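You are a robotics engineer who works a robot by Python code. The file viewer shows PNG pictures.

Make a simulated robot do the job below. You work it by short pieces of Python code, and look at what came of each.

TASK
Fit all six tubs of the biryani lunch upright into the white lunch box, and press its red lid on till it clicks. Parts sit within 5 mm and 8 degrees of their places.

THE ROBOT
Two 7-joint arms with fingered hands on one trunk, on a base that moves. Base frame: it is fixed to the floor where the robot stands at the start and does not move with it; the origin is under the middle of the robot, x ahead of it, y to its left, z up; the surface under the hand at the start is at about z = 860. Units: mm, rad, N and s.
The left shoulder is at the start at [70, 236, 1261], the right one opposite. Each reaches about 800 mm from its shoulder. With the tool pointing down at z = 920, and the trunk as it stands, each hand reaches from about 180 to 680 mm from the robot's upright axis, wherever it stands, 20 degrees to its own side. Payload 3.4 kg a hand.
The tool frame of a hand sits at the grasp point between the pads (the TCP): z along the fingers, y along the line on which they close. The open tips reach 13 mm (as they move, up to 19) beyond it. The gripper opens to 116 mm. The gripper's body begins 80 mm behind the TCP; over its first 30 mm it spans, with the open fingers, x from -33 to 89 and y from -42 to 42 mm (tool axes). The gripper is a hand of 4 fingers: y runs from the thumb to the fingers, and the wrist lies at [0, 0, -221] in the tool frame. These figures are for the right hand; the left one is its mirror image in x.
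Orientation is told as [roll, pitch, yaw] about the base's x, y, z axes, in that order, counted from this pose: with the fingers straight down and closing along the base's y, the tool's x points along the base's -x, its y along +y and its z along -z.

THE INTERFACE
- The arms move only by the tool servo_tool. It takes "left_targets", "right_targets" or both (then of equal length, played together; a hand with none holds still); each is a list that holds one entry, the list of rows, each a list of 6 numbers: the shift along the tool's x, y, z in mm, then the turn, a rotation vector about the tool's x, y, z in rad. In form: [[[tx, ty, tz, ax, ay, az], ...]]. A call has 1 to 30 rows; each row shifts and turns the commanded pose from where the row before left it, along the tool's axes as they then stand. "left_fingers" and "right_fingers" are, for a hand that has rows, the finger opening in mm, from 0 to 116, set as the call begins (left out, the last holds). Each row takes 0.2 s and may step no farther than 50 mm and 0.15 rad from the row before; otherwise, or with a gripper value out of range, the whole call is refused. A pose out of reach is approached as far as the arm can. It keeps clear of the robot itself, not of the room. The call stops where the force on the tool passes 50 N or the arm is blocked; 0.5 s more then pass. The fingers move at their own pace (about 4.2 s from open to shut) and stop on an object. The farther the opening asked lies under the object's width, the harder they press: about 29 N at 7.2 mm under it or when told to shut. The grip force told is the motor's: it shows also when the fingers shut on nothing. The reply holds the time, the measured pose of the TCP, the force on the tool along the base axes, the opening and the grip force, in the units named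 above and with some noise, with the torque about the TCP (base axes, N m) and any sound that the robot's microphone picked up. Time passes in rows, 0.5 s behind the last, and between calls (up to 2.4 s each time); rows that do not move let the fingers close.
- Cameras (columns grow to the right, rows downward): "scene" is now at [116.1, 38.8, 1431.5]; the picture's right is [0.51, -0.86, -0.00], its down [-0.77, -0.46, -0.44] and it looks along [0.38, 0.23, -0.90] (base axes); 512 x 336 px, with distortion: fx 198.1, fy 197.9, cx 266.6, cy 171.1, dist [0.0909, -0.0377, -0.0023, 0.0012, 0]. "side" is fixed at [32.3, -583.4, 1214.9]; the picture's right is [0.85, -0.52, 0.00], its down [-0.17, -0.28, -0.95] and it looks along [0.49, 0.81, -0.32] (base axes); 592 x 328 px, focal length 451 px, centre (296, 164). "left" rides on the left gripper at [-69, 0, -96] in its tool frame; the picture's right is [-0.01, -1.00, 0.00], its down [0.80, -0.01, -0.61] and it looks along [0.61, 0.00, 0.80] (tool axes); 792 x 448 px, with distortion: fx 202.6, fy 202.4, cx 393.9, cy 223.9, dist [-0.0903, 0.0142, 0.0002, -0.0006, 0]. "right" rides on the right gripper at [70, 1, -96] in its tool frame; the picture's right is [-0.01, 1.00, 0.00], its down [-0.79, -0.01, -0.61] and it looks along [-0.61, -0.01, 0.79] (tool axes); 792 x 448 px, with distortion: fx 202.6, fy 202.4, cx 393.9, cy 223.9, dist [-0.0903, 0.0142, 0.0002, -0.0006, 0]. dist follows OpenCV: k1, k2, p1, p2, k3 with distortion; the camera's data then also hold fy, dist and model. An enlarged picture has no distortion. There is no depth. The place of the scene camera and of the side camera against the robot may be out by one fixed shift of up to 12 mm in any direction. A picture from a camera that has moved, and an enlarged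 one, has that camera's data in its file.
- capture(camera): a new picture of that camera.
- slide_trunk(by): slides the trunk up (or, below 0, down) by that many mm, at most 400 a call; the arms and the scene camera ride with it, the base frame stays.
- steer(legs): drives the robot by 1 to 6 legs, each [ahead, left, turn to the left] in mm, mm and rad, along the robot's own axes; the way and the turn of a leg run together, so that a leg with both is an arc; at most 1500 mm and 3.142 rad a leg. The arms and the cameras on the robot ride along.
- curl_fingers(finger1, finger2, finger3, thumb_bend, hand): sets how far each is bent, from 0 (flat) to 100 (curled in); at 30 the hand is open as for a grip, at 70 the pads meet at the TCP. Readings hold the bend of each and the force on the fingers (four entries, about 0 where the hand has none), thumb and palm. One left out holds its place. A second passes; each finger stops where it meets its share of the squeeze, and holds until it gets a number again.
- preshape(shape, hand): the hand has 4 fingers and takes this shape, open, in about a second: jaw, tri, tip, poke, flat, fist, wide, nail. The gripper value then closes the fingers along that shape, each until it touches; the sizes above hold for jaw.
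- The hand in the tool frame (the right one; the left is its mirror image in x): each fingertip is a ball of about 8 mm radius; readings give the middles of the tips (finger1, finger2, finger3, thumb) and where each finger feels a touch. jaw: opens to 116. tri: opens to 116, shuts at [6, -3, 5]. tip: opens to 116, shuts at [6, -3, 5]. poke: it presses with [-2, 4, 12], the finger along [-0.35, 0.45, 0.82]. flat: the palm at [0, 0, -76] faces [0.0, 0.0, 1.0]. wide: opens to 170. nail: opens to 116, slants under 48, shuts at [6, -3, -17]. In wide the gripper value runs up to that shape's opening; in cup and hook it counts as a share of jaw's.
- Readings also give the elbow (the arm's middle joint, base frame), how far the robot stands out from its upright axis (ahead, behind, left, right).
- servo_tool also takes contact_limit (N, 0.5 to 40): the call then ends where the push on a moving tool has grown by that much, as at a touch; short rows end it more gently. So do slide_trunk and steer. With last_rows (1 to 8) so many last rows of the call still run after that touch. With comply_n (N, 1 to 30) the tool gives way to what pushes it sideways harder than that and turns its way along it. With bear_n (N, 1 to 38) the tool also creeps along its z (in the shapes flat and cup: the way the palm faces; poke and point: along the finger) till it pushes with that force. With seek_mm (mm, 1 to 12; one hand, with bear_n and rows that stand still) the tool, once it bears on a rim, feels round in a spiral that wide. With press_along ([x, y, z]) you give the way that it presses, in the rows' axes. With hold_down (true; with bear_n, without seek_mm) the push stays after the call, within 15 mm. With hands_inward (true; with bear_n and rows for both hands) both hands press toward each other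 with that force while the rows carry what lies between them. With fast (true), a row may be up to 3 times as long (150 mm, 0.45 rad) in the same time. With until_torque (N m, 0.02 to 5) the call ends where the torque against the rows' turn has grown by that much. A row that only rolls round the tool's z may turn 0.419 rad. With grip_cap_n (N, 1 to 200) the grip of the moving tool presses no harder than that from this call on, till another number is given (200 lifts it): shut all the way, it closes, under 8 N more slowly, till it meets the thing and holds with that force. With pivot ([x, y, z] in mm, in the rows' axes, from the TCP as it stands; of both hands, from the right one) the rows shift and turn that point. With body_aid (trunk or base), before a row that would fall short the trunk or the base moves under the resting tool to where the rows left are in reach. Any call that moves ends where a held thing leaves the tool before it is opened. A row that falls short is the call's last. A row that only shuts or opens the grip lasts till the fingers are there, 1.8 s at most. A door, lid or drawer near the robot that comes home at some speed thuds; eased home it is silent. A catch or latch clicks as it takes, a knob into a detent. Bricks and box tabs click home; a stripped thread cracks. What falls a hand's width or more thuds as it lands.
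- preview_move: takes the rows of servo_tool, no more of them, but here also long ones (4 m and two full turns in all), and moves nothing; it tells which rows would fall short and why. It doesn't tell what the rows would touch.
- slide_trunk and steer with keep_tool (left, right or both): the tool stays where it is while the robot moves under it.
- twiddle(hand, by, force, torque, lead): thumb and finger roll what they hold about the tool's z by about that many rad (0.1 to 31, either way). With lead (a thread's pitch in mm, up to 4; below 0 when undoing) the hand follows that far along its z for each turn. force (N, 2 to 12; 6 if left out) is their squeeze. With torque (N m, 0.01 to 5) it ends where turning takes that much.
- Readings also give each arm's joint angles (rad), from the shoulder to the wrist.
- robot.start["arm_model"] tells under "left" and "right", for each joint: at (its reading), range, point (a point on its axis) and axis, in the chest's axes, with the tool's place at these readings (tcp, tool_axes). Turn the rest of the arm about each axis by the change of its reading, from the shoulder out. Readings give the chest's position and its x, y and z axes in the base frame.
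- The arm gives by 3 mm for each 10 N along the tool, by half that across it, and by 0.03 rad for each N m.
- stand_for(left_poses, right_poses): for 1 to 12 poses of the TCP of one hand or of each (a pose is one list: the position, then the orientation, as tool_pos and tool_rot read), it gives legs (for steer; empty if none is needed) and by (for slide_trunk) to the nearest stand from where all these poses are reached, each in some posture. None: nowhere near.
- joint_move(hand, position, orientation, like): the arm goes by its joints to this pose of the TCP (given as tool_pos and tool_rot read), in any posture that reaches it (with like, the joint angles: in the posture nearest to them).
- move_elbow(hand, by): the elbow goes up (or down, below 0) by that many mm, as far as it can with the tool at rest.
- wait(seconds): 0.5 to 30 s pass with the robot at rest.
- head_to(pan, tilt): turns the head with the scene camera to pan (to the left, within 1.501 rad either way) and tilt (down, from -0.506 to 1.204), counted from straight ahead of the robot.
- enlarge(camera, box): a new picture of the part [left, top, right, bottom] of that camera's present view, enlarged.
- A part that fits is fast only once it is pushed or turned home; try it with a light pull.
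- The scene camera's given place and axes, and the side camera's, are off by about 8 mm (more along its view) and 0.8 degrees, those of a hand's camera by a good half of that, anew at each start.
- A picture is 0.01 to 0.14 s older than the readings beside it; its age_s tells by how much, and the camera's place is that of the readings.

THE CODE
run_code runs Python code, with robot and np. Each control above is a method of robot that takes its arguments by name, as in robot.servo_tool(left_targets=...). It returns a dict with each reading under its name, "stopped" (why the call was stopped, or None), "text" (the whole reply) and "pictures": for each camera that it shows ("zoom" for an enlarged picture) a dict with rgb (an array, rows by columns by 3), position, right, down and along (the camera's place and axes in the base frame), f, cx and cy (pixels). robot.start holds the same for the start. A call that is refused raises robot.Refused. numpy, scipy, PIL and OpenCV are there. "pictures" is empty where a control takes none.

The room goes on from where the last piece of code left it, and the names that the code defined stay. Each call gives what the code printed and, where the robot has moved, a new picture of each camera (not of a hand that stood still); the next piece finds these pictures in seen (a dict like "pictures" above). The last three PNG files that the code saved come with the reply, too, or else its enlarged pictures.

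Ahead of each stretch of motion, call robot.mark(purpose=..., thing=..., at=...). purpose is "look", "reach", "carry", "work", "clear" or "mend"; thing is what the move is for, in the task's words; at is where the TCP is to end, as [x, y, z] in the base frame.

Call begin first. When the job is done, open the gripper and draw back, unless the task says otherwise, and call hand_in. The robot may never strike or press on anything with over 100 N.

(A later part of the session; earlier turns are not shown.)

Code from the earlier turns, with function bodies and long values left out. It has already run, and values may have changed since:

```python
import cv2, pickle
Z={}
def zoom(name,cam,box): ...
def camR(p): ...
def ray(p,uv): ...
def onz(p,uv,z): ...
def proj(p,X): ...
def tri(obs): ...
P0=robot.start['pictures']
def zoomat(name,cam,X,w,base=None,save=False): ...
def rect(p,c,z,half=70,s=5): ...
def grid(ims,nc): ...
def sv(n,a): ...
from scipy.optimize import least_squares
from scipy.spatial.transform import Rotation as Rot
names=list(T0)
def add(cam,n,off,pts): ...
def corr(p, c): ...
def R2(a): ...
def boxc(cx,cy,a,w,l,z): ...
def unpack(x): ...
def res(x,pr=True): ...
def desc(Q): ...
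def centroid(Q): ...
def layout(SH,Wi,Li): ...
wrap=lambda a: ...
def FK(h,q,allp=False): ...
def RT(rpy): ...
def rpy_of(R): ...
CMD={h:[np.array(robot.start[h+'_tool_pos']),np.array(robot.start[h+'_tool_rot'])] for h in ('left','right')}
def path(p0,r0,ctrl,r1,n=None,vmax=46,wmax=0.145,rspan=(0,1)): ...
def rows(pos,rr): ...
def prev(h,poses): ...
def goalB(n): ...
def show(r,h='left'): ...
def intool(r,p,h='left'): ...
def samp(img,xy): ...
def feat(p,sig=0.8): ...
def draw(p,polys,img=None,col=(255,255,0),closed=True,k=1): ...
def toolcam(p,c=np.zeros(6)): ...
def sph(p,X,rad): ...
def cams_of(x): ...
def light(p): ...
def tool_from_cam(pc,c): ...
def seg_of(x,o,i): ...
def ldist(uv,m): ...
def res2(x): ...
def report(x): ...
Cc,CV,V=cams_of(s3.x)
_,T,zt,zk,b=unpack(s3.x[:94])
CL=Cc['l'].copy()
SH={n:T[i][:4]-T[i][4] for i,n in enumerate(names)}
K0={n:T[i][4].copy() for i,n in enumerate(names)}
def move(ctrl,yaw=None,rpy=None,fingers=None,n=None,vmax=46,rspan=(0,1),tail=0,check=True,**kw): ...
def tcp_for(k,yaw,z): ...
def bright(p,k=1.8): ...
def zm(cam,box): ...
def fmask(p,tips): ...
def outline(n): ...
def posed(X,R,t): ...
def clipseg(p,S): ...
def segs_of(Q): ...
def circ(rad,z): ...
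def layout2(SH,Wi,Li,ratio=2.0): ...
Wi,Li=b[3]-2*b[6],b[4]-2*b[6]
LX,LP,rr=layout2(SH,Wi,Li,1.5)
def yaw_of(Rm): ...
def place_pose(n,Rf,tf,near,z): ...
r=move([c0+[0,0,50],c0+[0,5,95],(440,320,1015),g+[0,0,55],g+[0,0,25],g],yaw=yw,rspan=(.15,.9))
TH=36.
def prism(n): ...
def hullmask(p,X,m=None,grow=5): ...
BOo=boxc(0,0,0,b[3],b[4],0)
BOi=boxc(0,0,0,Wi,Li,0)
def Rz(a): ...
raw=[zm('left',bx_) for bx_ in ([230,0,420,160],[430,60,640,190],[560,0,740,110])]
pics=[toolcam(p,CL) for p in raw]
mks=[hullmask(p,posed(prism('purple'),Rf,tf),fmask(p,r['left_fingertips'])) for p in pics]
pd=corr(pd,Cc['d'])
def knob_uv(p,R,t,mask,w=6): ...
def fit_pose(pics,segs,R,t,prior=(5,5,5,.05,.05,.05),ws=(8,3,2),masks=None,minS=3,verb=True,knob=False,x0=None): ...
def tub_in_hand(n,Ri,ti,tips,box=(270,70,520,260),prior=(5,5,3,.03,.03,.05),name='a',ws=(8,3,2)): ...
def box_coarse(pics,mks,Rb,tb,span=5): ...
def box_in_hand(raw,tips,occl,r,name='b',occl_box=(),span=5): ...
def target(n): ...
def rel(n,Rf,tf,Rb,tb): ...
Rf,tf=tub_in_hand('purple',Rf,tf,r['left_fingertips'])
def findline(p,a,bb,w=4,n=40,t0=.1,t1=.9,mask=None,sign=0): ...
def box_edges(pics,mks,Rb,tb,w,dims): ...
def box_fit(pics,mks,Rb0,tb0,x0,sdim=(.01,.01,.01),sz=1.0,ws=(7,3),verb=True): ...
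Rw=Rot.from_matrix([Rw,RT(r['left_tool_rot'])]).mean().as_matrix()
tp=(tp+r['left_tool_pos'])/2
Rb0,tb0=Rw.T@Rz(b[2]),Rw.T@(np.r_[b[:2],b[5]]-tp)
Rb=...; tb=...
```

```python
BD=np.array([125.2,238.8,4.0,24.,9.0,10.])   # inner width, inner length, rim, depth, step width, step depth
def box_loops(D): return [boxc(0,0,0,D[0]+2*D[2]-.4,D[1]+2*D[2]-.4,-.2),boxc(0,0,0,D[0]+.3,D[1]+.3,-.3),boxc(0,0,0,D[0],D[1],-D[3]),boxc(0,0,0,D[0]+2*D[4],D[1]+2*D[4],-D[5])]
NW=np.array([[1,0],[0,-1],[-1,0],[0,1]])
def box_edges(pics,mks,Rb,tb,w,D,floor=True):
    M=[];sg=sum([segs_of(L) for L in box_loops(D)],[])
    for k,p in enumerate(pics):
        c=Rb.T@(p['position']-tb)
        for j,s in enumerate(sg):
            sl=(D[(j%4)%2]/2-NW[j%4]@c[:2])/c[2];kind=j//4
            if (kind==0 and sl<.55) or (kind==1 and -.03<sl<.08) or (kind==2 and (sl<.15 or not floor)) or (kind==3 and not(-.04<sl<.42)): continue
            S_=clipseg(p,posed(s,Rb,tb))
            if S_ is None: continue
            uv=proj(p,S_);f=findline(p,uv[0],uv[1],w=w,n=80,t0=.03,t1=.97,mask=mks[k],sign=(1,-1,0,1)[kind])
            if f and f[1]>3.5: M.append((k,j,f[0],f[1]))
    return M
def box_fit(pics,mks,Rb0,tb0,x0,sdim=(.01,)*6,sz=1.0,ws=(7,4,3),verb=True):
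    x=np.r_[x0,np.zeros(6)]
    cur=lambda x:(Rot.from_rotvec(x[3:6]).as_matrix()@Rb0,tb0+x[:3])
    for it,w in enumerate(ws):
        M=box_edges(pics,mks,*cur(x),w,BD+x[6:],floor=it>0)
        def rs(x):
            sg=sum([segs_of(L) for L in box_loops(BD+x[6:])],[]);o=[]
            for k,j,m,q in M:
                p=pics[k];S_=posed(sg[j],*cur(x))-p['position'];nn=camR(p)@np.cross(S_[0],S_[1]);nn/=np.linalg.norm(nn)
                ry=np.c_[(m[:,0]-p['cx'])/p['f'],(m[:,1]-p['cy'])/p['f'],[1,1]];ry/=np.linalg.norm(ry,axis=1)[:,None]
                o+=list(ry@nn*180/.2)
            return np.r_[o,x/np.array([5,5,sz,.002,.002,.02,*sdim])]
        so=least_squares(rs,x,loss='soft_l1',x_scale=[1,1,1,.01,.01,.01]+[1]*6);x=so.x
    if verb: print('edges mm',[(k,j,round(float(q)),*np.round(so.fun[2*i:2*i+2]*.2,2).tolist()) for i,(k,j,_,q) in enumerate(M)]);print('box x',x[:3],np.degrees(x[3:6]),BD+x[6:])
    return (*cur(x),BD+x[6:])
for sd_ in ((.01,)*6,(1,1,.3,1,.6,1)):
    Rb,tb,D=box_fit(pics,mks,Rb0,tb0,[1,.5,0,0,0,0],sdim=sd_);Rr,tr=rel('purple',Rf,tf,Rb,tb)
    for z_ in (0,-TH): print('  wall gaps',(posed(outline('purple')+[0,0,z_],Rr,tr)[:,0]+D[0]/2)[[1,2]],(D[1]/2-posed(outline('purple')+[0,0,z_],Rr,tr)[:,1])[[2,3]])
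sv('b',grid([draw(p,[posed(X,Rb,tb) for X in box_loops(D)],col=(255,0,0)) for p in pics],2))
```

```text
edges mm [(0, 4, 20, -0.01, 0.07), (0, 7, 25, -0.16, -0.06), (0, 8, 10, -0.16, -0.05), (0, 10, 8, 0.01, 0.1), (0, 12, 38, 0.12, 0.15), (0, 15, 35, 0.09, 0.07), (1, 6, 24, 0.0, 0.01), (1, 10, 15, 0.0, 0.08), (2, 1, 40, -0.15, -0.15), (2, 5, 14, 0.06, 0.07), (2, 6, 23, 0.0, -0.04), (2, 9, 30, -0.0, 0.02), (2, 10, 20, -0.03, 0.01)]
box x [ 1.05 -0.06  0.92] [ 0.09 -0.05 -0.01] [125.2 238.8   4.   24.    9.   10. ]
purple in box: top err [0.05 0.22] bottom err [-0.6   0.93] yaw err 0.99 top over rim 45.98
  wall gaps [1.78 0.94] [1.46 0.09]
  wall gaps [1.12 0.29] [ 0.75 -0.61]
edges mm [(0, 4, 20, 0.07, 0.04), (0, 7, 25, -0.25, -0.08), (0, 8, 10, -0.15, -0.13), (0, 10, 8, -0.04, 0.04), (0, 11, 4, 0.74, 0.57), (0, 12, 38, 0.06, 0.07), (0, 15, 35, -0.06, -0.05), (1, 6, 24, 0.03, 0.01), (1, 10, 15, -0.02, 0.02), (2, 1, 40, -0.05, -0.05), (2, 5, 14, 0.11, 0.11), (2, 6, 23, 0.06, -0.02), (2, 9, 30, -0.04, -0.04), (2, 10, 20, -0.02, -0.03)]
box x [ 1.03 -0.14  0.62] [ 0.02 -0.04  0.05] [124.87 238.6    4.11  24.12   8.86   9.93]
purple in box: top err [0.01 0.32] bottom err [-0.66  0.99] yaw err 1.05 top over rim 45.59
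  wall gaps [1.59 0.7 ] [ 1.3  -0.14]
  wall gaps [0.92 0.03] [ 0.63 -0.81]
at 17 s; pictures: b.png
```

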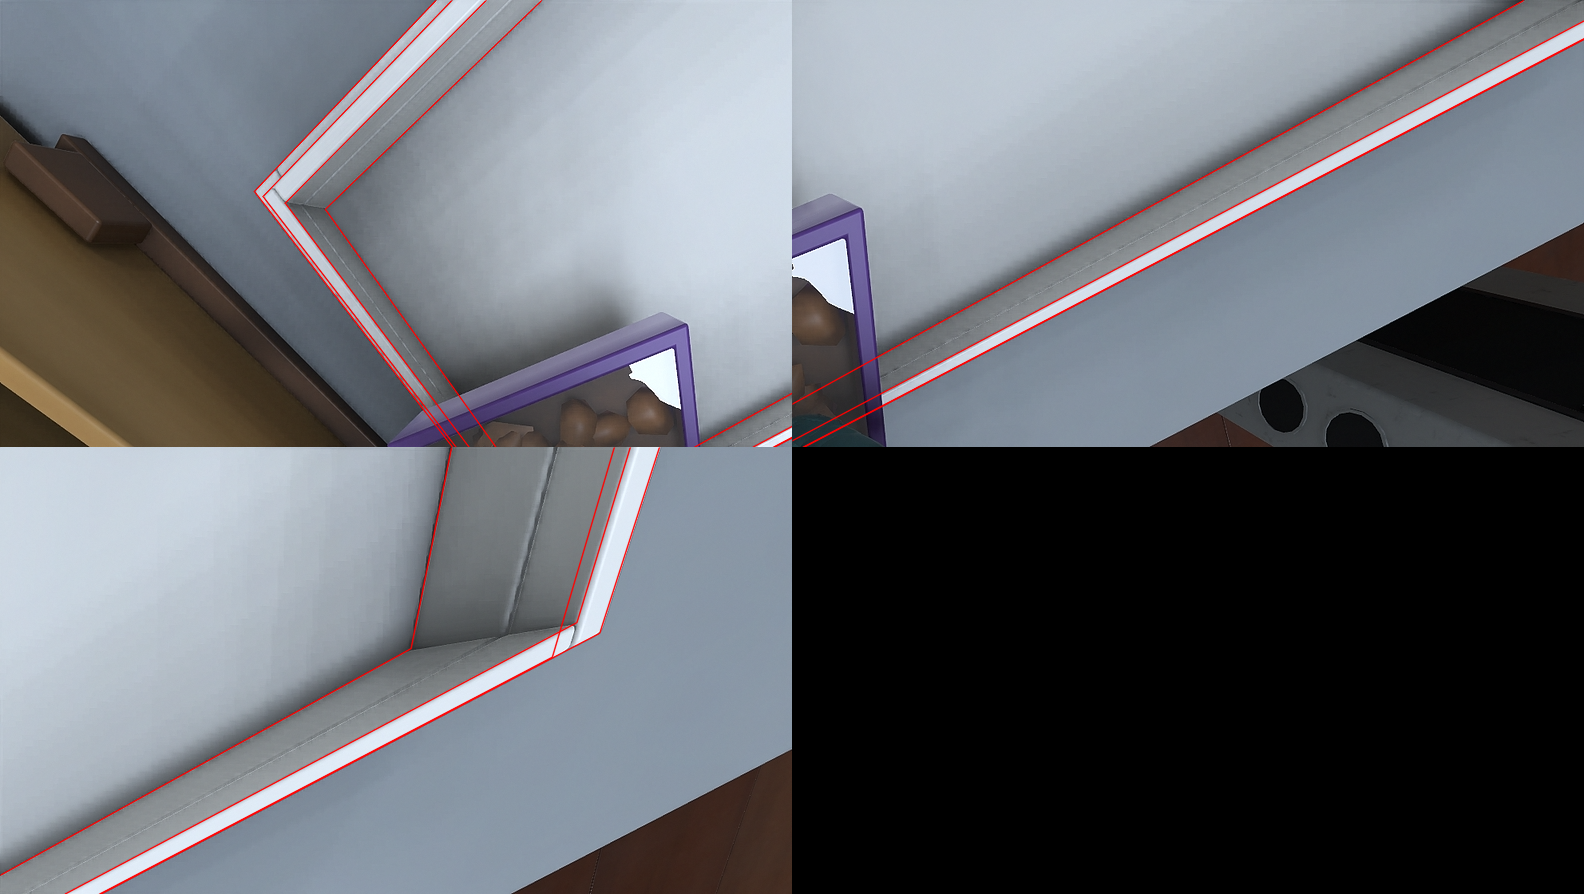

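```python
BD=np.array([125.1,238.7,4.0,24.,9.0,10.]);Wi,Li=BD[:2];LX,LP,rr=layout2(SH,Wi,Li,1.5);print('gap',LX[18]);TH=35.
def seat_cmd(n,Rf,tf,Rb,tb,bias=(0,0),dyaw=0,level=.7,press=.8):
    k,a=target(n);Rr=Rb.T@Rf;tilt=Rot.from_matrix(Rr@Rz(yaw_of(Rr)).T).as_rotvec()*(1-level)
    Rd=Rot.from_rotvec(tilt).as_matrix()@Rz(a+np.radians(dyaw));mid=Rd@np.array([0,0,-TH*.7])
    td=np.r_[k+bias-mid[:2],TH-BD[3]-press]
    RG=(Rb@Rd)@Rf.T;tG=Rb@td+tb-RG@tf;Rc=RT(CMD['left'][1]);e=rpy_of(Rc@RG);e[2]=CMD['left'][1][2]+wrap(e[2]-CMD['left'][1][2])
    d=Rz(yaw_of(Rc@Rb))@Rb.T@tG
    return CMD['left'][0]+d,e
g,e=seat_cmd('purple',Rf,tf,Rb,tb,bias=(-.2,.2));print(g-CMD['left'][0],np.degrees(e))
def lower(g,e,lim=3,**kw):
    z0=CMD['left'][0][2]
    return move([[g[0],g[1],z0-3],[g[0],g[1],z0-8],g],rpy=e,n=9,rspan=(0,.3),contact_limit=lim,**kw)
robot.mark(purpose='carry',thing='purple tub',at=g.tolist())
r=lower(g,e)
def box_in_hand(r,occl=(),occl_box=(),boxes=None,name='b',span=4,x0=None):
    pf=robot.capture(camera='left')['pictures']['left'];tp,Rw=tool_from_cam(corr(pf,CL),CL)
    Rw=Rot.from_matrix([Rw,RT(r['left_tool_rot'])]).mean().as_matrix();tp=(tp+r['left_tool_pos'])/2
    Rb0,tb0=Rw.T@Rz(b[2]),Rw.T@(np.r_[b[:2],b[5]]-tp)
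    if boxes is None:
        X=np.concatenate([s[0]+np.linspace(0,1,40)[:,None]*(s[1]-s[0]) for s in segs_of(box_loops(BD)[3])]);pc=toolcam(pf,CL);X=posed(X,Rb0,tb0)
        uv=proj(pc,X[(X-pc['position'])@pc['along']>20]);uv=uv[(uv[:,0]>60)&(uv[:,0]<732)&(uv[:,1]>0)&(uv[:,1]<340)]
        l,t=uv.min(0)-8;rt,bt=uv.max(0)+8;t=max(t,0);boxes=[]
        for x_ in ((l,(l+rt)/2),((l+rt)/2,rt)):
            for y_ in ((t,(t+bt)/2),((t+bt)/2,bt)): boxes.append([x_[0],y_[0],x_[1],y_[1]])
    pics=[toolcam(zm('left',q),CL) for q in boxes];mks=[]
    for p in pics:
        m=fmask(p,r['left_fingertips'])
        for X in list(occl)+[posed(X,Rb0,tb0) for X in occl_box]: m=hullmask(p,X,m)
        mks.append(m)
    d=box_coarse(pics,mks,Rb0,tb0,span) if x0 is None else x0;print('coarse',d)
    Rb,tb,D=box_fit(pics,mks,Rb0,tb0,[*d,0,0,0,0])
    print('box world',tp+Rw@tb,np.degrees(Rot.from_matrix(Rw@Rb).as_euler('xyz')))
    if name: sv(name,grid([draw(p,[posed(X,Rb,tb) for X in box_loops(BD)[:2]],col=(255,0,0)) for p in [pics[i] for i in ((0,2,1,3) if len(pics)==4 else range(len(pics)))]],2))
    global LASTP;LASTP=(pics,mks,Rb0,tb0)
    return Rb,tb
Rf,tf=tub_in_hand('purple',Rf,tf,r['left_fingertips'])
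b[0]-=.9;b[1]+=.3;b[5]-=.6
Rb,tb=box_in_hand(r,[posed(prism('purple'),Rf,tf)]);Rr,tr=rel('purple',Rf,tf,Rb,tb)
```

```text
gap 1.2818715530035263
[ -0.04   0.08 -35.73] [ -0.26  -1.02 -21.24]
rows 9 aim [239.91 581.12 915.27] [ -0.26  -1.02 -21.24]
stopped: None
t 19.8
left_tool_pos [239.7, 580.8, 914.4]
left_tool_rot [-0.005, -0.017, -0.37]
left_wrist_force [0.2, 0.1, 0.3]
left_wrist_torque [0.0, -0.02, 0.03]
left_gripper_width 13.0
left_grasp_force 1.7
left_finger forces [2.5, 0.0, 0.1, 0.0, 2.2, 0.1]
left_fingertips [[-18.6, 15.1, 5.1], [18.5, 9.9, 3.5], [19.5, -10.5, 4.5], [-19.0, -14.3, 4.4]]
left_joint angles [1.3, 2.012, -1.799, 1.806, -1.55, 1.072, -2.169]
left_elbow [-21.2, 495.3, 1278.7]
chest position [1.1, 1.7, 1261.6]
> left joints allow a turn about the tool's z of: [0.698, -5.061]
edges [(0, 0, 35, 0.5, 0.4), (0, 1, 50, -0.0, -0.3), (0, 2, 12, 0.3, 0.4), (0, 3, 22, -0.7, -0.4)] [-0.58 -1.6 ]
tool by camera [238.23 580.39 914.57] [ -0.31  -0.95 -21.08] 
tub in tool [-19.21   0.4   14.87] world [256.5  573.69 900.02] [ -0.03   0.08 -58.37]
coarse (np.float64(-0.5), np.float64(-1.0))
edges mm [(0, 4, 17, 0.03, 0.07), (0, 7, 25, -0.06, 0.0), (0, 8, 16, -0.15, -0.1), (0, 11, 4, 0.74, 0.34), (0, 12, 33, 0.06, 0.12), (1, 6, 30, -0.08, -0.01), (1, 7, 22, -0.13, -0.06), (1, 10, 18, 0.06, 0.13), (1, 11, 6, -0.07, -0.06), (2, 2, 46, -0.04, -0.06), (2, 6, 21, 0.03, 0.05), (2, 9, 27, -0.01, -0.02), (2, 10, 17, 0.03, 0.05), (3, 2, 45, -0.06, -0.09), (3, 6, 24, -0.01, -0.01), (3, 10, 15, 0.05, 0.07)]
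box x [-0.48 -0.33  0.54] [ 0.04 -0.05  0.02] [125.1 238.7   4.   24.    9.   10. ]
box world [303.37 495.05 888.63] [-0.06 -0.03 10.7 ]
purple in box: top err [-0.15 -0.12] bottom err [-0.19 -0.05] yaw err 0.16 top over rim 11.41
at 20 s; pictures: scene, left, side, a.png, b.png
```

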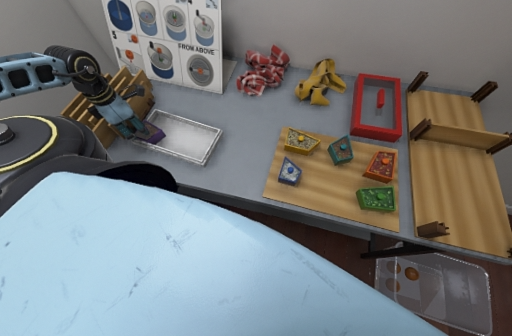

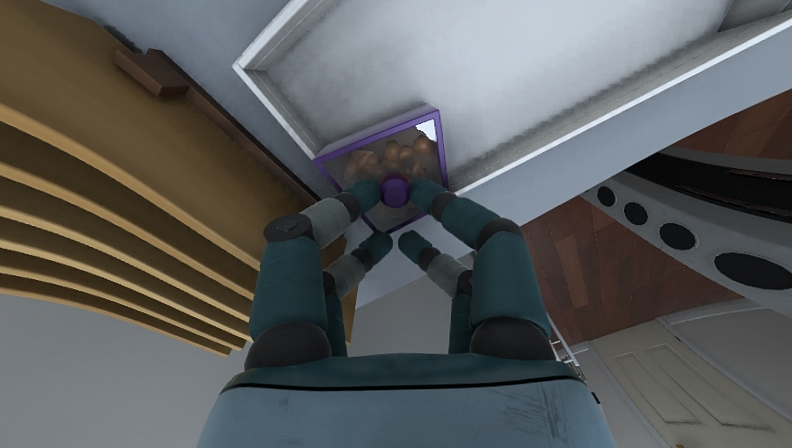

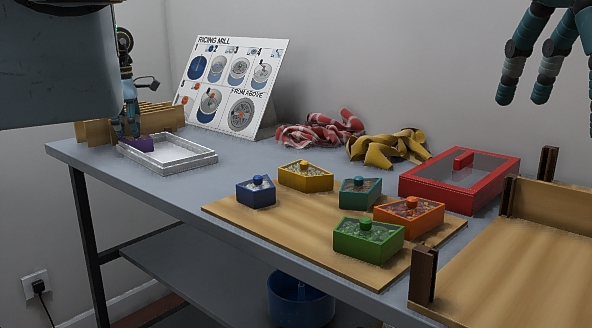

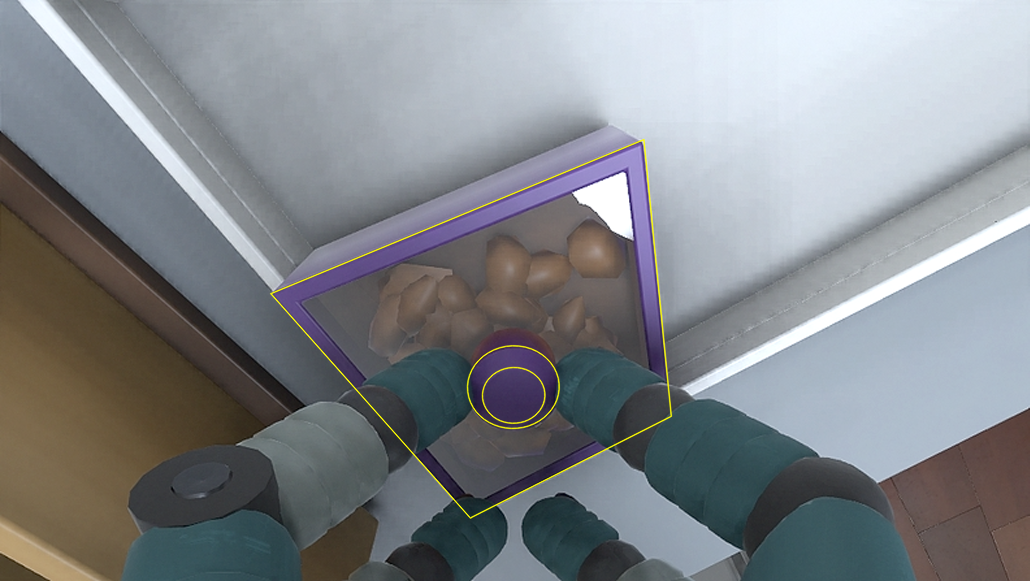

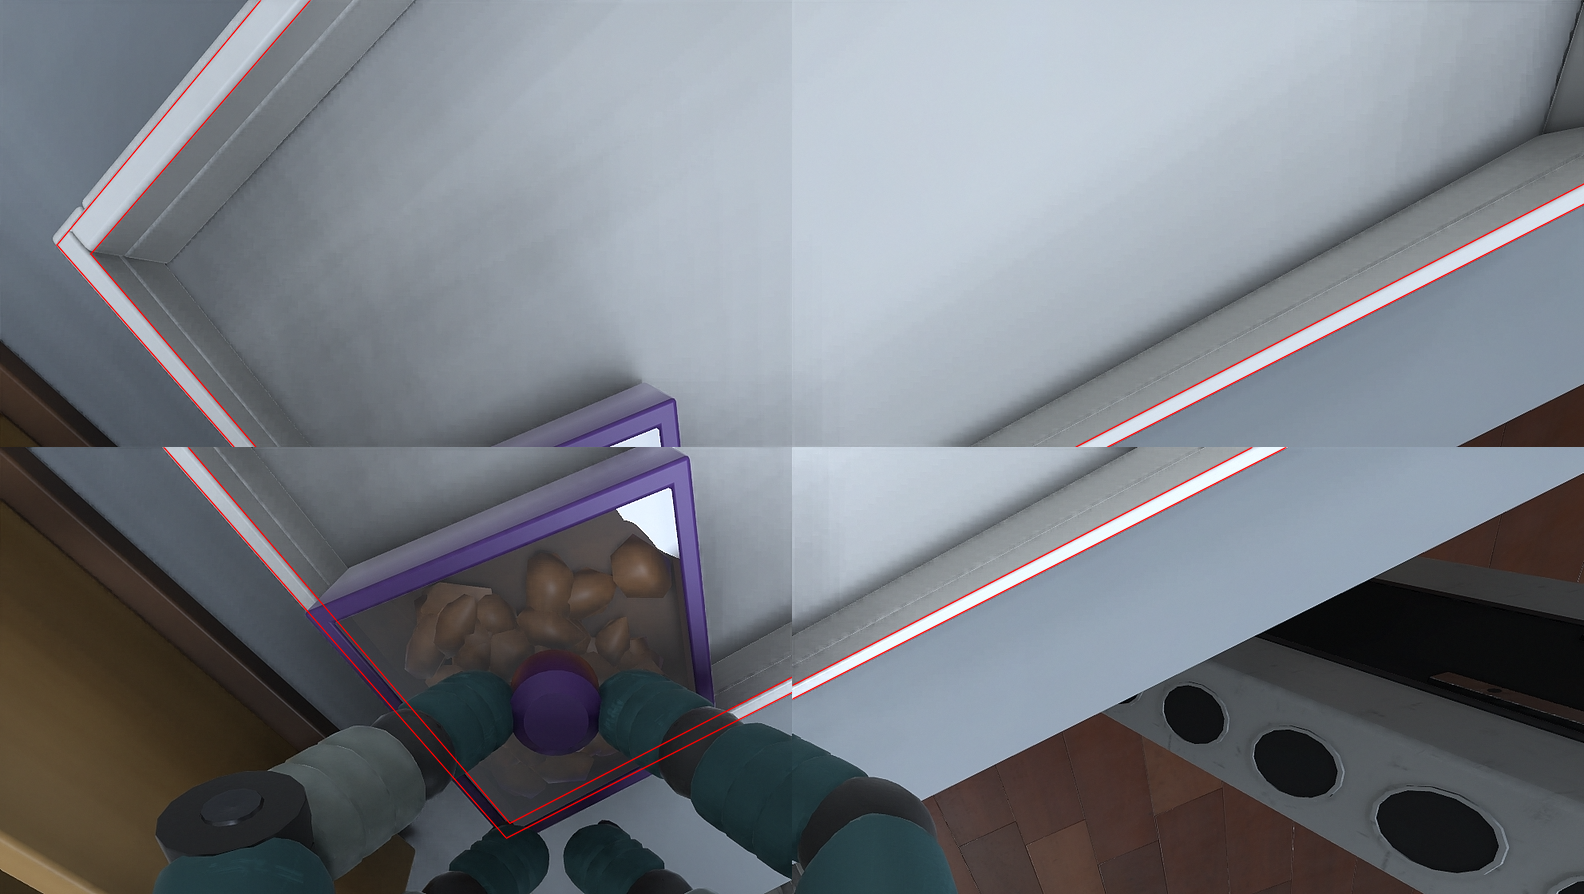

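```python
PL={'purple':(tr[:2].copy(),yaw_of(Rr))};b[:2]=(303.3,495.2);b[5]=888.9
def release(n,op=34):
    robot.mark(purpose='clear',thing=n+' tub',at=CMD['left'][0].tolist())
    r=robot.servo_tool(left_targets=[[[0.]*6]],left_fingers=op);print('released',r['t'],r['left_gripper_width'],r['left_finger forces'],r['left_fingertips']);return r
def reach(n,yaw,off=(1.6,.4),via=(440,330,1000),op=36):
    g=tcp_for(K0[n],yaw,921.5)+[*off,0];c0=CMD['left'][0]
    robot.mark(purpose='reach',thing=n+' tub',at=g.tolist())
    r=move([c0+[0,0,30],c0+[0,0,65],via,g+[0,0,60],g+[0,0,25],g],yaw=yaw,rspan=(.15,.88),fingers=op)
    pf=robot.capture(camera='left')['pictures']['left'];tp,Rw=tool_from_cam(corr(pf,CL),CL);tp=(tp+r['left_tool_pos'])/2
    Rf,tf=tub_in_hand(n,Rw.T,Rw.T@(np.r_[K0[n],zt]-tp),r['left_fingertips'],box=(240,60,550,270),prior=(5,5,3,.003,.003,.03))
    return r,Rf,tf
r=release('purple');assert r['left_gripper_width']>27
r,Rf,tf=reach('yellow',-28)
```

```text
released 21.1 33.3 [0.1, 0.0, 0.0, 0.0, 0.0, 0.1] [[-19.3, 25.1, 5.2], [18.9, 23.8, 4.9], [19.1, -25.5, 5.6], [-18.8, -24.1, 5.0]]
rows 19 aim [464.27 141.2  921.5 ] [  0.   0. -28.]
stopped: None
t 26.0
left_tool_pos [463.6, 139.4, 921.8]
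left_tool_rot [0.001, 0.002, -0.488]
left_wrist_force [-1.0, 0.5, 1.3]
left_wrist_torque [0.0, -0.02, 0.0]
left_gripper_width 35.1
left_grasp_force 0.0
left_finger forces [0.1, 0.1, 0.1, 0.0, 0.0, 0.1]
left_fingertips [[-19.7, 25.6, 5.2], [18.8, 26.6, 4.8], [18.8, -25.7, 4.4], [-18.6, -26.0, 5.3]]
left_joint angles [1.281, 0.688, -1.573, 1.73, -1.826, 1.424, -0.997]
left_elbow [288.8, 387.7, 1197.2]
chest position [2.9, -1.2, 1261.8]
> left joints allow a turn about the tool's z of: [1.92, -4.363]
edges [(0, 0, 5, -1.9, -0.6), (0, 1, 21, 0.5, 0.8), (0, 2, 15, -0.9, -0.4), (0, 3, 26, 0.3, 0.8)] [-1.21 -2.53]
tool by camera [462.4  140.59 921.45] [  0.09   0.04 -27.86] 
tub in tool [-19.19   1.48  17.1 ] world [480.06 132.96 904.34] [-0.01  0.04  0.06]
at 26 s; pictures: scene, left, side, a.png
```

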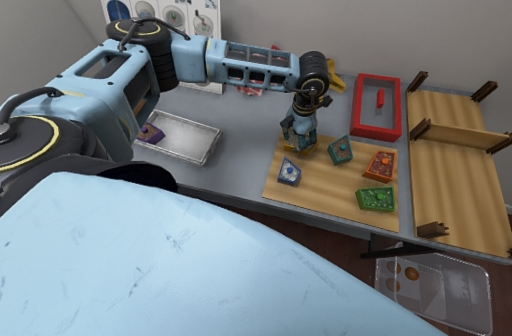

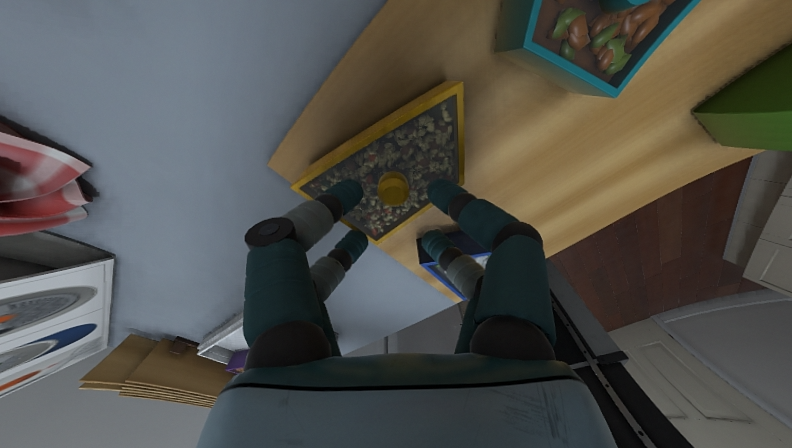

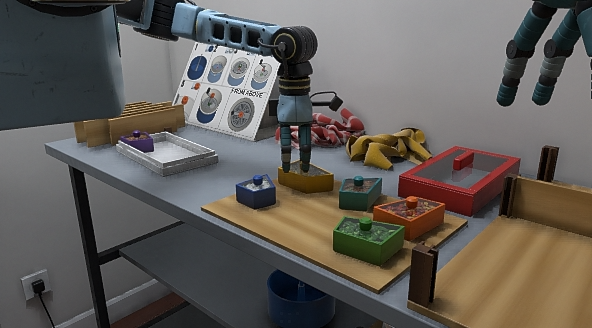

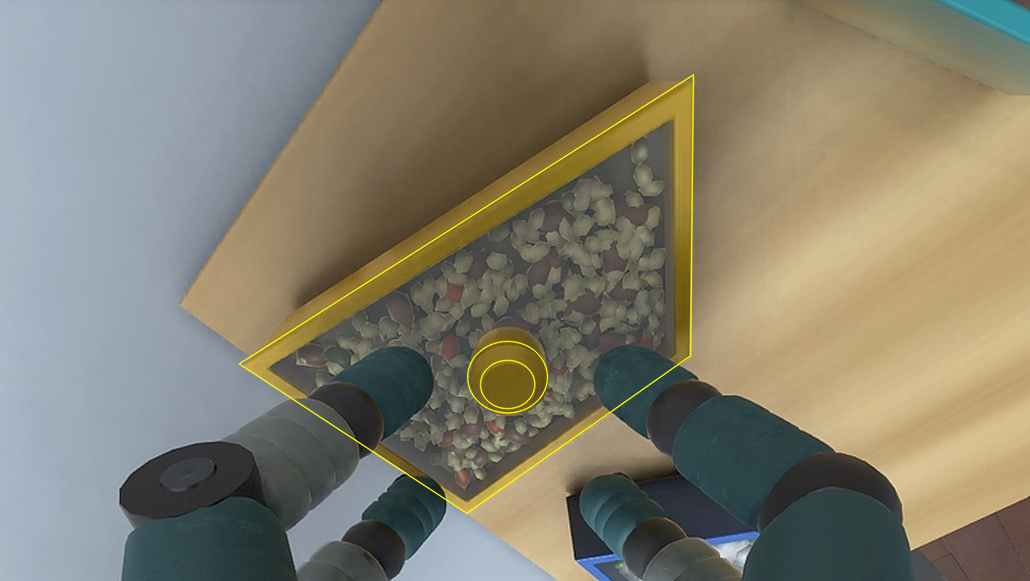

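```python
def inset(Q,d):
    e=np.roll(Q,-1,0)-Q;u=e/np.linalg.norm(e,axis=1)[:,None];nn=np.c_[u[:,1],-u[:,0]]  # inward for clockwise
    return np.array([np.linalg.solve(nn[[i-1,i]],[nn[i-1]@Q[i]+d,nn[i]@Q[i]+d]) for i in range(4)])
pz=zm('left',(270,65,490,250));p=toolcam(pz,CL);mk=fmask(p,r['left_fingertips'])
def profile(p,mk,n,Rf,tf):
    for i in range(4):
        ds=np.arange(-2,7,.1);vals=[]
        for d in ds:
            Q=np.c_[inset(SH[n],d),np.zeros(4)];X=Q[i]+np.linspace(.08,.92,80)[:,None]*(Q[(i+1)%4]-Q[i]);uv=proj(p,posed(X,Rf,tf));vals.append(samp(feat(p),uv))
            if abs(d-2)<.05: ok=~mk[np.clip(uv[:,1],0,446).astype(int),np.clip(uv[:,0],0,791).astype(int)]
        v=np.array(vals)[:,ok].mean(1);g=np.linalg.norm(v[2:]-v[:-2],axis=1);pk=[j for j in range(1,len(g)-1) if g[j]>g[j-1] and g[j]>g[j+1] and g[j]>2.5]
        print(i,[(round(float(ds[j+1]),1),round(float(g[j]))) for j in pk])
profile(p,mk,'yellow',Rf,tf)
pp=corr(Z['l1_purple'],CV['l1']);profile(pp,np.zeros((447,792),bool),'purple',np.eye(3),np.r_[K0['purple'],zt])
pp=corr(Z['l1_blue'],CV['l1']);profile(pp,np.zeros((447,792),bool),'blue',np.eye(3),np.r_[K0['blue'],zt])
sv('a',cv2.resize(p['rgb'],None,fx=2,fy=2,interpolation=cv2.INTER_CUBIC))
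```

```text
0 [(-0.2, 5), (0.5, 3), (4.3, 16)]
1 [(0.2, 15), (3.7, 12), (5.6, 4), (6.3, 4)]
2 [(-0.3, 9), (2.9, 19)]
3 [(0.3, 19), (3.1, 7), (3.8, 11)]
0 [(0.1, 9), (3.2, 4), (3.8, 10), (4.4, 7)]
1 [(0.1, 20), (2.6, 4), (3.4, 13)]
2 [(-0.1, 15), (3.0, 17)]
3 [(-0.5, 6), (0.0, 10), (0.6, 3), (2.8, 10), (3.3, 8)]
0 [(0.3, 19), (2.8, 10), (3.4, 11), (6.4, 3)]
1 [(-1.2, 3), (0.7, 22), (3.3, 16), (3.9, 16), (6.1, 4)]
2 [(0.1, 18), (3.3, 19)]
3 [(-0.4, 27), (2.1, 4), (2.7, 25)]
at 26 s; pictures: a.png
```

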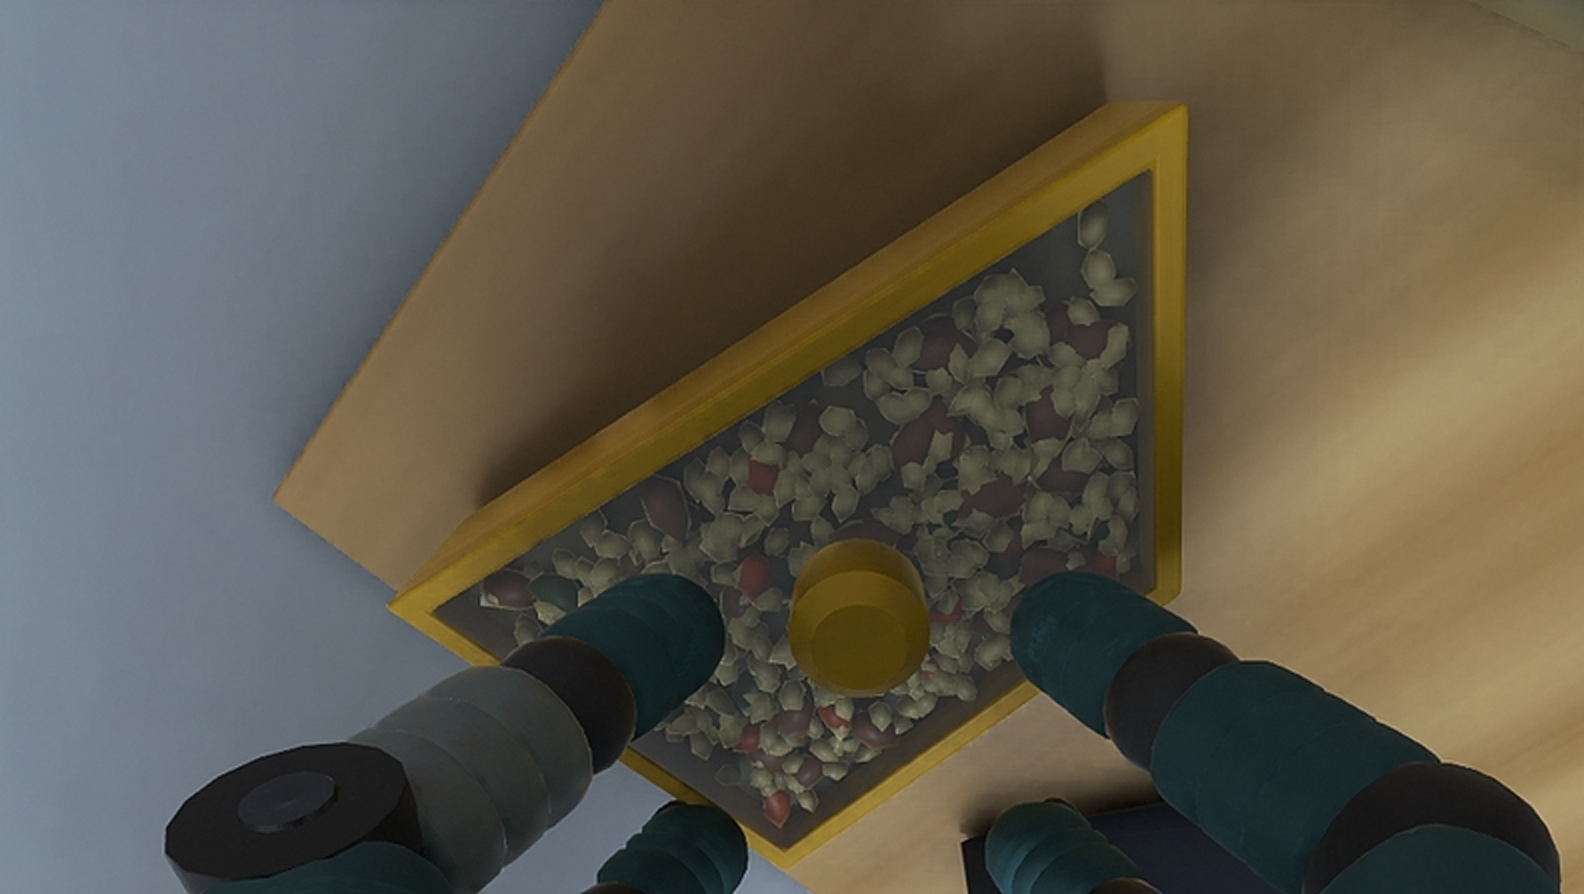

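```python
def tubsegs(n): return segs_of(outline(n))+segs_of(np.c_[inset(SH[n],3.75),np.full(4,-.8)])
def tub_in_hand(n,Ri,ti,tips,box=(255,60,535,260),prior=(5,5,3,.03,.03,.05),name='a',ws=(5,3,2)):
    pz=zm('left',box);p=toolcam(pz,CL);mk=fmask(p,tips)
    # coarse search over shift and turn, all eight edges together
    u=np.linspace(.06,.94,30)[:,None];sg=tubsegs(n);X=np.concatenate([s[0]+u*(s[1]-s[0]) for s in sg]);N=np.concatenate([np.tile(np.cross(s[1]-s[0],[0,0,1])/np.linalg.norm(s[1]-s[0]),(30,1)) for s in sg]);best=(-1,);F=feat(p,1.2)
    for a in np.radians(np.arange(-4,4.1,1)):
        Ra=Rz(a)@Ri
        for dx in np.arange(-3.5,3.6,.5):
            for dy in np.arange(-3.5,3.6,.5):
                q=[np.clip(np.round(proj(p,posed(X+s*.4*N,Ra,ti+[dx,dy,0]))),0,[791,446]).astype(int) for s in (1,-1)]
                sc=(np.sqrt(np.linalg.norm(F[q[0][:,1],q[0][:,0]]-F[q[1][:,1],q[1][:,0]],axis=1))[~mk[q[0][:,1],q[0][:,0]]]).mean()
                if sc>best[0]: best=(sc,dx,dy,a)
    Rf,tf=fit_pose([p],sg,Ri,ti,prior=prior,masks=[mk],ws=ws,knob=True,x0=[best[1],best[2],0,0,0,best[3]],minS=6)
    tp,Rw=tool_from_cam(corr(pz,CL),CL)
    print('tool by camera',tp,np.degrees(rpy_of(Rw)),'\ntub in tool',tf,'world',tp+Rw@tf,np.degrees(Rot.from_matrix(Rw@Rf).as_euler('xyz')),'change',tf-ti,np.degrees(Rot.from_matrix(Rf@Ri.T).as_rotvec()))
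    if name:
        im=draw(bright(p,1.3),[posed(X,Rf,tf) for X in (outline(n),circ(6,15),circ(9,12))],k=1.3);sv(name,im)
    return Rf,tf
def grip(n,Rf,tf):
    d=tf-np.array([-19,0,14.4]);g=CMD['left'][0]+RT(CMD['left'][1])@d
    robot.mark(purpose='reach',thing=n+' tub',at=g.tolist())
    r=move([g],n=1,tail=4,fingers=0,grip_cap_n=12)
    return (r,*tub_in_hand(n,Rf,tf-d,r['left_fingertips'],prior=(3,3,2,.005,.005,.05)))
Rf,tf=tub_in_hand('yellow',Rf,tf,r['left_fingertips'],prior=(3,3,2,.003,.003,.05),name=None)
r,Rf,tf=grip('yellow',Rf,tf)
```

```text
edges [(0, 1, 21, 0.7, 1.0), (0, 2, 15, 0.7, 1.0), (0, 3, 26, 1.0, 1.5), (0, 4, 20, -0.2, -0.5), (0, 5, 17, -1.8, -0.0), (0, 6, 35, -1.8, -1.5), (0, 7, 23, -0.8, -1.0)] [-0.26 -0.35]
tool by camera [462.4  140.59 921.45] [  0.09   0.04 -27.86] 
tub in tool [-18.43   1.28  17.2 ] world [479.29 133.14 904.24] [-0.01  0.02 -0.02] change [ 0.77 -0.2   0.1 ] [-0.01 -0.01  0.08]
rows 5 aim [464.37 142.6  918.7 ] [  0.   0. -28.]
stopped: None
t 27.5
left_tool_pos [463.5, 140.9, 917.5]
left_tool_rot [0.001, 0.002, -0.488]
left_wrist_force [0.1, -0.9, -0.1]
left_wrist_torque [-0.03, 0.05, 0.0]
left_gripper_width 7.8
left_grasp_force 8.8
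left_finger forces [0.6, 0.0, 0.0, 0.1, 1.7, 0.1]
left_fingertips [[-19.0, 16.4, 4.7], [18.8, 6.8, 4.7], [18.5, -6.9, 5.3], [-19.3, -15.1, 5.2]]
left_joint angles [1.276, 0.691, -1.574, 1.728, -1.829, 1.419, -1.0]
left_elbow [288.8, 390.6, 1193.5]
chest position [2.8, -1.3, 1261.8]
> left joints allow a turn about the tool's z of: [1.92, -4.363]
edges [(0, 1, 23, 0.9, 1.3), (0, 2, 55, 0.7, 0.9), (0, 3, 21, 0.3, 0.3), (0, 4, 19, -0.4, -0.3), (0, 5, 15, -0.8, -1.2), (0, 6, 17, -2.0, -0.9)] [-0.07 -0.73]
tool by camera [462.47 141.51 919.05] [  0.12   0.04 -27.93] 
tub in tool [-19.46  -0.38  14.52] world [479.49 132.09 904.52] [-0.13 -0.01  0.01] change [-0.46 -0.38  0.12] [ 0.12 -0.08 -0.11]
at 28 s; pictures: scene, left, side, a.png
```

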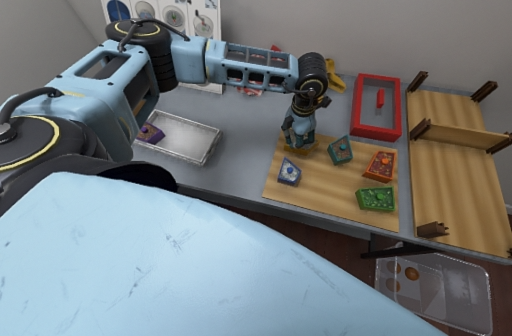

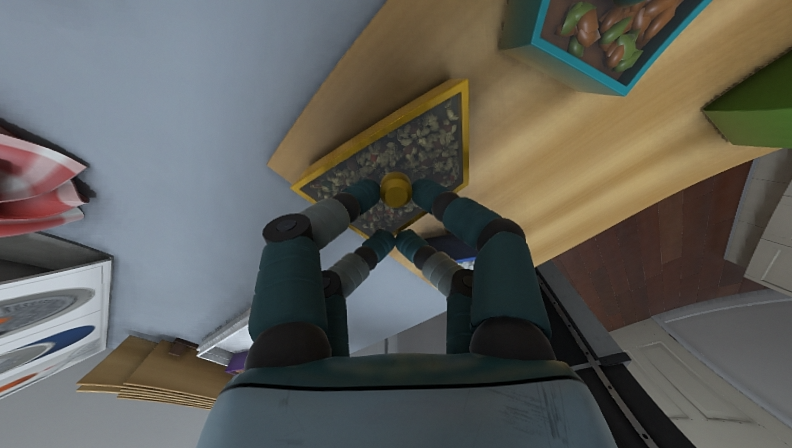

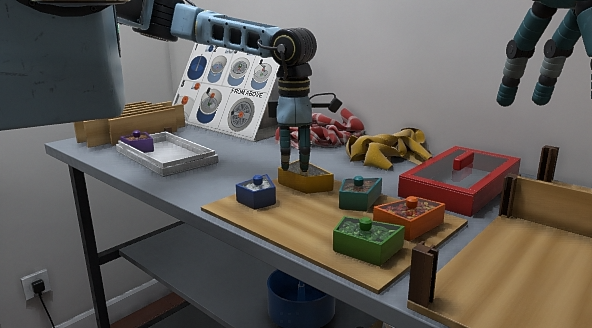

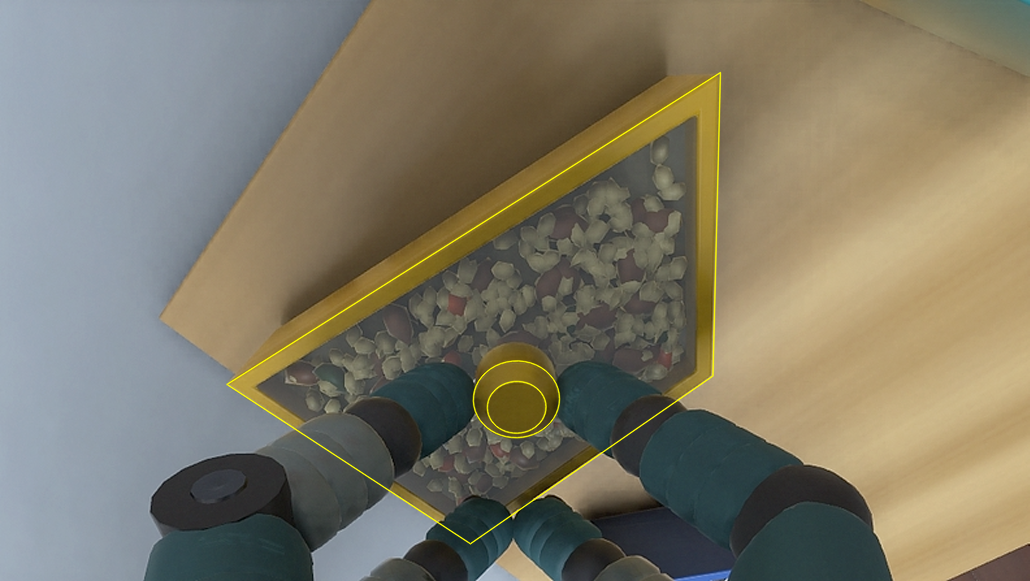

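```python
def tubsegs(n): return segs_of(np.c_[inset(SH[n],.1),np.zeros(4)])+segs_of(np.c_[inset(SH[n],3.45),np.full(4,-.8)])
r=robot.wait(seconds=0.5);show(r)
```

```text
stopped: None
t 28.0
left_tool_pos [463.6, 141.0, 917.0]
left_tool_rot [0.001, 0.002, -0.488]
left_wrist_force [0.0, 0.6, -0.5]
left_wrist_torque [-0.01, 0.0, -0.01]
left_gripper_width 9.2
left_grasp_force 12.0
left_finger forces [11.1, 0.0, 0.0, 0.0, 11.0, 0.0]
left_fingertips [[-19.0, 13.9, 3.8], [19.1, 5.2, 4.2], [19.2, -5.4, 4.0], [-19.3, -13.5, 3.6]]
left_joint angles [1.276, 0.689, -1.576, 1.726, -1.831, 1.419, -1.0]
left_elbow [288.8, 390.6, 1193.5]
chest position [3.1, -1.2, 1261.8]
at 28 s; pictures: scene, side
```

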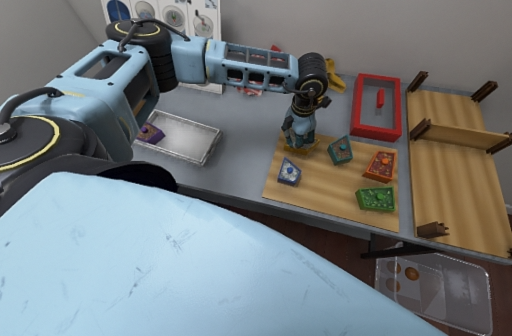

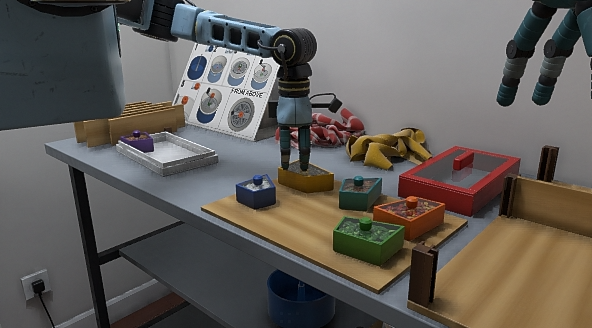

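```python
def placed_prisms():
    o=[]
    for m,(k,a) in PL.items():
        t=np.r_[k,TH-BD[3]];o+=[posed(prism(m),Rz(a),t),posed(np.r_[circ(9.5,15)[::6],circ(9.5,0)[::6]],Rz(a),t)]
    return o
def placed_fit(m,Rb,tb,r,occl=(),upd=True):
    k,a=PL[m];Ri=Rb@Rz(a);ti=Rb@np.r_[k,11.4]+tb;pf=toolcam(P0['left'],CL);X=posed(outline(m),Ri,ti)
    if ((X-pf['position'])@pf['along']).min()<15: return None
    uv=proj(pf,X);l,t=np.maximum(uv.min(0)-6,0);rt,bt=np.minimum(uv.max(0)+6,[792,448])
    if rt-l<20 or bt-t<12: return None
    p=toolcam(zm('left',[l,t,rt,bt]),CL);mk=fmask(p,r['left_fingertips'])
    for X in list(occl)+[posed(X,Rb,tb) for X in placed_prisms()[1::2]]: mk=hullmask(p,X,mk)
    R_,t_=fit_pose([p],tubsegs(m),Ri,ti,prior=(2,2,.15,.002,.002,.03),masks=[mk],ws=(5,3,2),minS=6)
    Rr,tr=rel(m,R_,t_,Rb,tb)
    if upd: PL[m]=(tr[:2].copy(),yaw_of(Rr))
    return draw(bright(p,1.3),[posed(outline(m),R_,t_)])
def carry(n,Rf,tf,near,via=(440,330,1015),rspan=(.15,.9),off=(0.8,0,0)):
    g,yw=place_pose(n,Rf,tf,near,958.5);g=g+off;c0=CMD['left'][0]
    robot.mark(purpose='carry',thing=n+' tub',at=[g[0],g[1],915])
    return move([c0+[0,0,50],c0+[0,3,92],via,g+[0,0,50],g+[0,0,22],g],yaw=yw,rspan=rspan)
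def survey(n,Rf,tf,r,near=()):
    Rf,tf=tub_in_hand(n,Rf,tf,r['left_fingertips'],prior=(2,2,1,.012,.012,.05))
    oc=[posed(prism(n),Rf,tf)];Rb,tb=box_in_hand(r,oc,placed_prisms());Rr,tr=rel(n,Rf,tf,Rb,tb)
    ims=[i for i in [placed_fit(m,Rb,tb,r,oc,upd=False) for m in near] if i is not None]
    if ims: sv('c',grid(ims,2))
    return Rf,tf,Rb,tb,Rr,tr
r=carry('yellow',Rf,tf,161,rspan=(.05,.96))
Rf,tf,Rb,tb,Rr,tr=survey('yellow',Rf,tf,r,['purple'])
```

```text
rows 29 aim [291.81 487.21 958.5 ] [  0.     0.   161.37]
stopped: None
t 34.9
left_tool_pos [291.7, 486.7, 956.1]
left_tool_rot [0.002, 0.002, 2.81]
left_wrist_force [-0.3, -0.2, -0.5]
left_wrist_torque [-0.02, -0.06, 0.01]
left_gripper_width 8.0
left_grasp_force 11.8
left_finger forces [11.1, 0.1, 0.0, 0.0, 11.1, 0.0]
left_fingertips [[-19.0, 13.9, 3.8], [19.1, 5.2, 4.2], [19.2, -5.4, 4.0], [-19.4, -14.1, 5.1]]
left_joint angles [1.21, 1.936, -1.567, 2.08, -1.623, 1.213, 1.393]
left_elbow [3.5, 501.8, 1286.5]
chest position [2.2, 1.0, 1262.0]
> left joints allow a turn about the tool's z of: [4.363, -1.571]
edges [(0, 0, 20, -1.6, -1.5), (0, 1, 36, 0.2, 0.5), (0, 2, 58, 0.3, 0.3), (0, 3, 43, 0.4, 0.9), (0, 4, 25, 0.7, 1.0), (0, 5, 22, -0.3, -0.2), (0, 6, 30, -0.2, -0.7), (0, 7, 30, -0.4, -0.6)] [-0.31 -0.46]
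tool by camera [289.5  486.61 956.65] [  0.02   0.12 161.  ] 
tub in tool [-19.42   0.41  13.9 ] world [271.03 492.53 942.71] [   0.03    0.04 -169.86] change [ 0.04  0.79 -0.62] [-0.22  0.04 -1.2 ]
coarse (np.float64(-1.0), np.float64(2.0))
edges mm [(0, 6, 42, 0.0, 0.06), (1, 0, 38, 0.02, 0.02), (1, 1, 45, -0.05, -0.03), (1, 4, 29, 0.02, 0.02), (1, 5, 33, -0.05, 0.03), (1, 6, 43, 0.01, 0.0), (1, 8, 11, 0.02, 0.02), (2, 6, 42, 0.07, -0.0), (3, 0, 44, -0.05, 0.02), (3, 4, 30, 0.12, -0.05), (3, 7, 28, -0.21, -0.22), (3, 8, 12, 0.0, 0.09), (3, 11, 7, 0.14, 0.14)]
box x [-0.24  0.71  0.37] [-0.06 -0.01 -0.02] [125.1 238.7   4.   24.    9.   10. ]
box world [302.84 494.6  888.53] [-0.04  0.04 10.74]
yellow in box: top err [-0.26 -0.63] bottom err [-0.22 -0.64] yaw err 0.82 top over rim 53.89
edges [(0, 1, 17, -0.0, -1.0), (0, 2, 16, -0.2, 0.1), (0, 3, 34, -1.2, -0.4)] 
purple in box: top err [-0.74 -0.12] bottom err [-0.72 -0.11] yaw err 0.4 top over rim 11.48
at 35 s; pictures: scene, left, side, a.png, b.png, c.png
```

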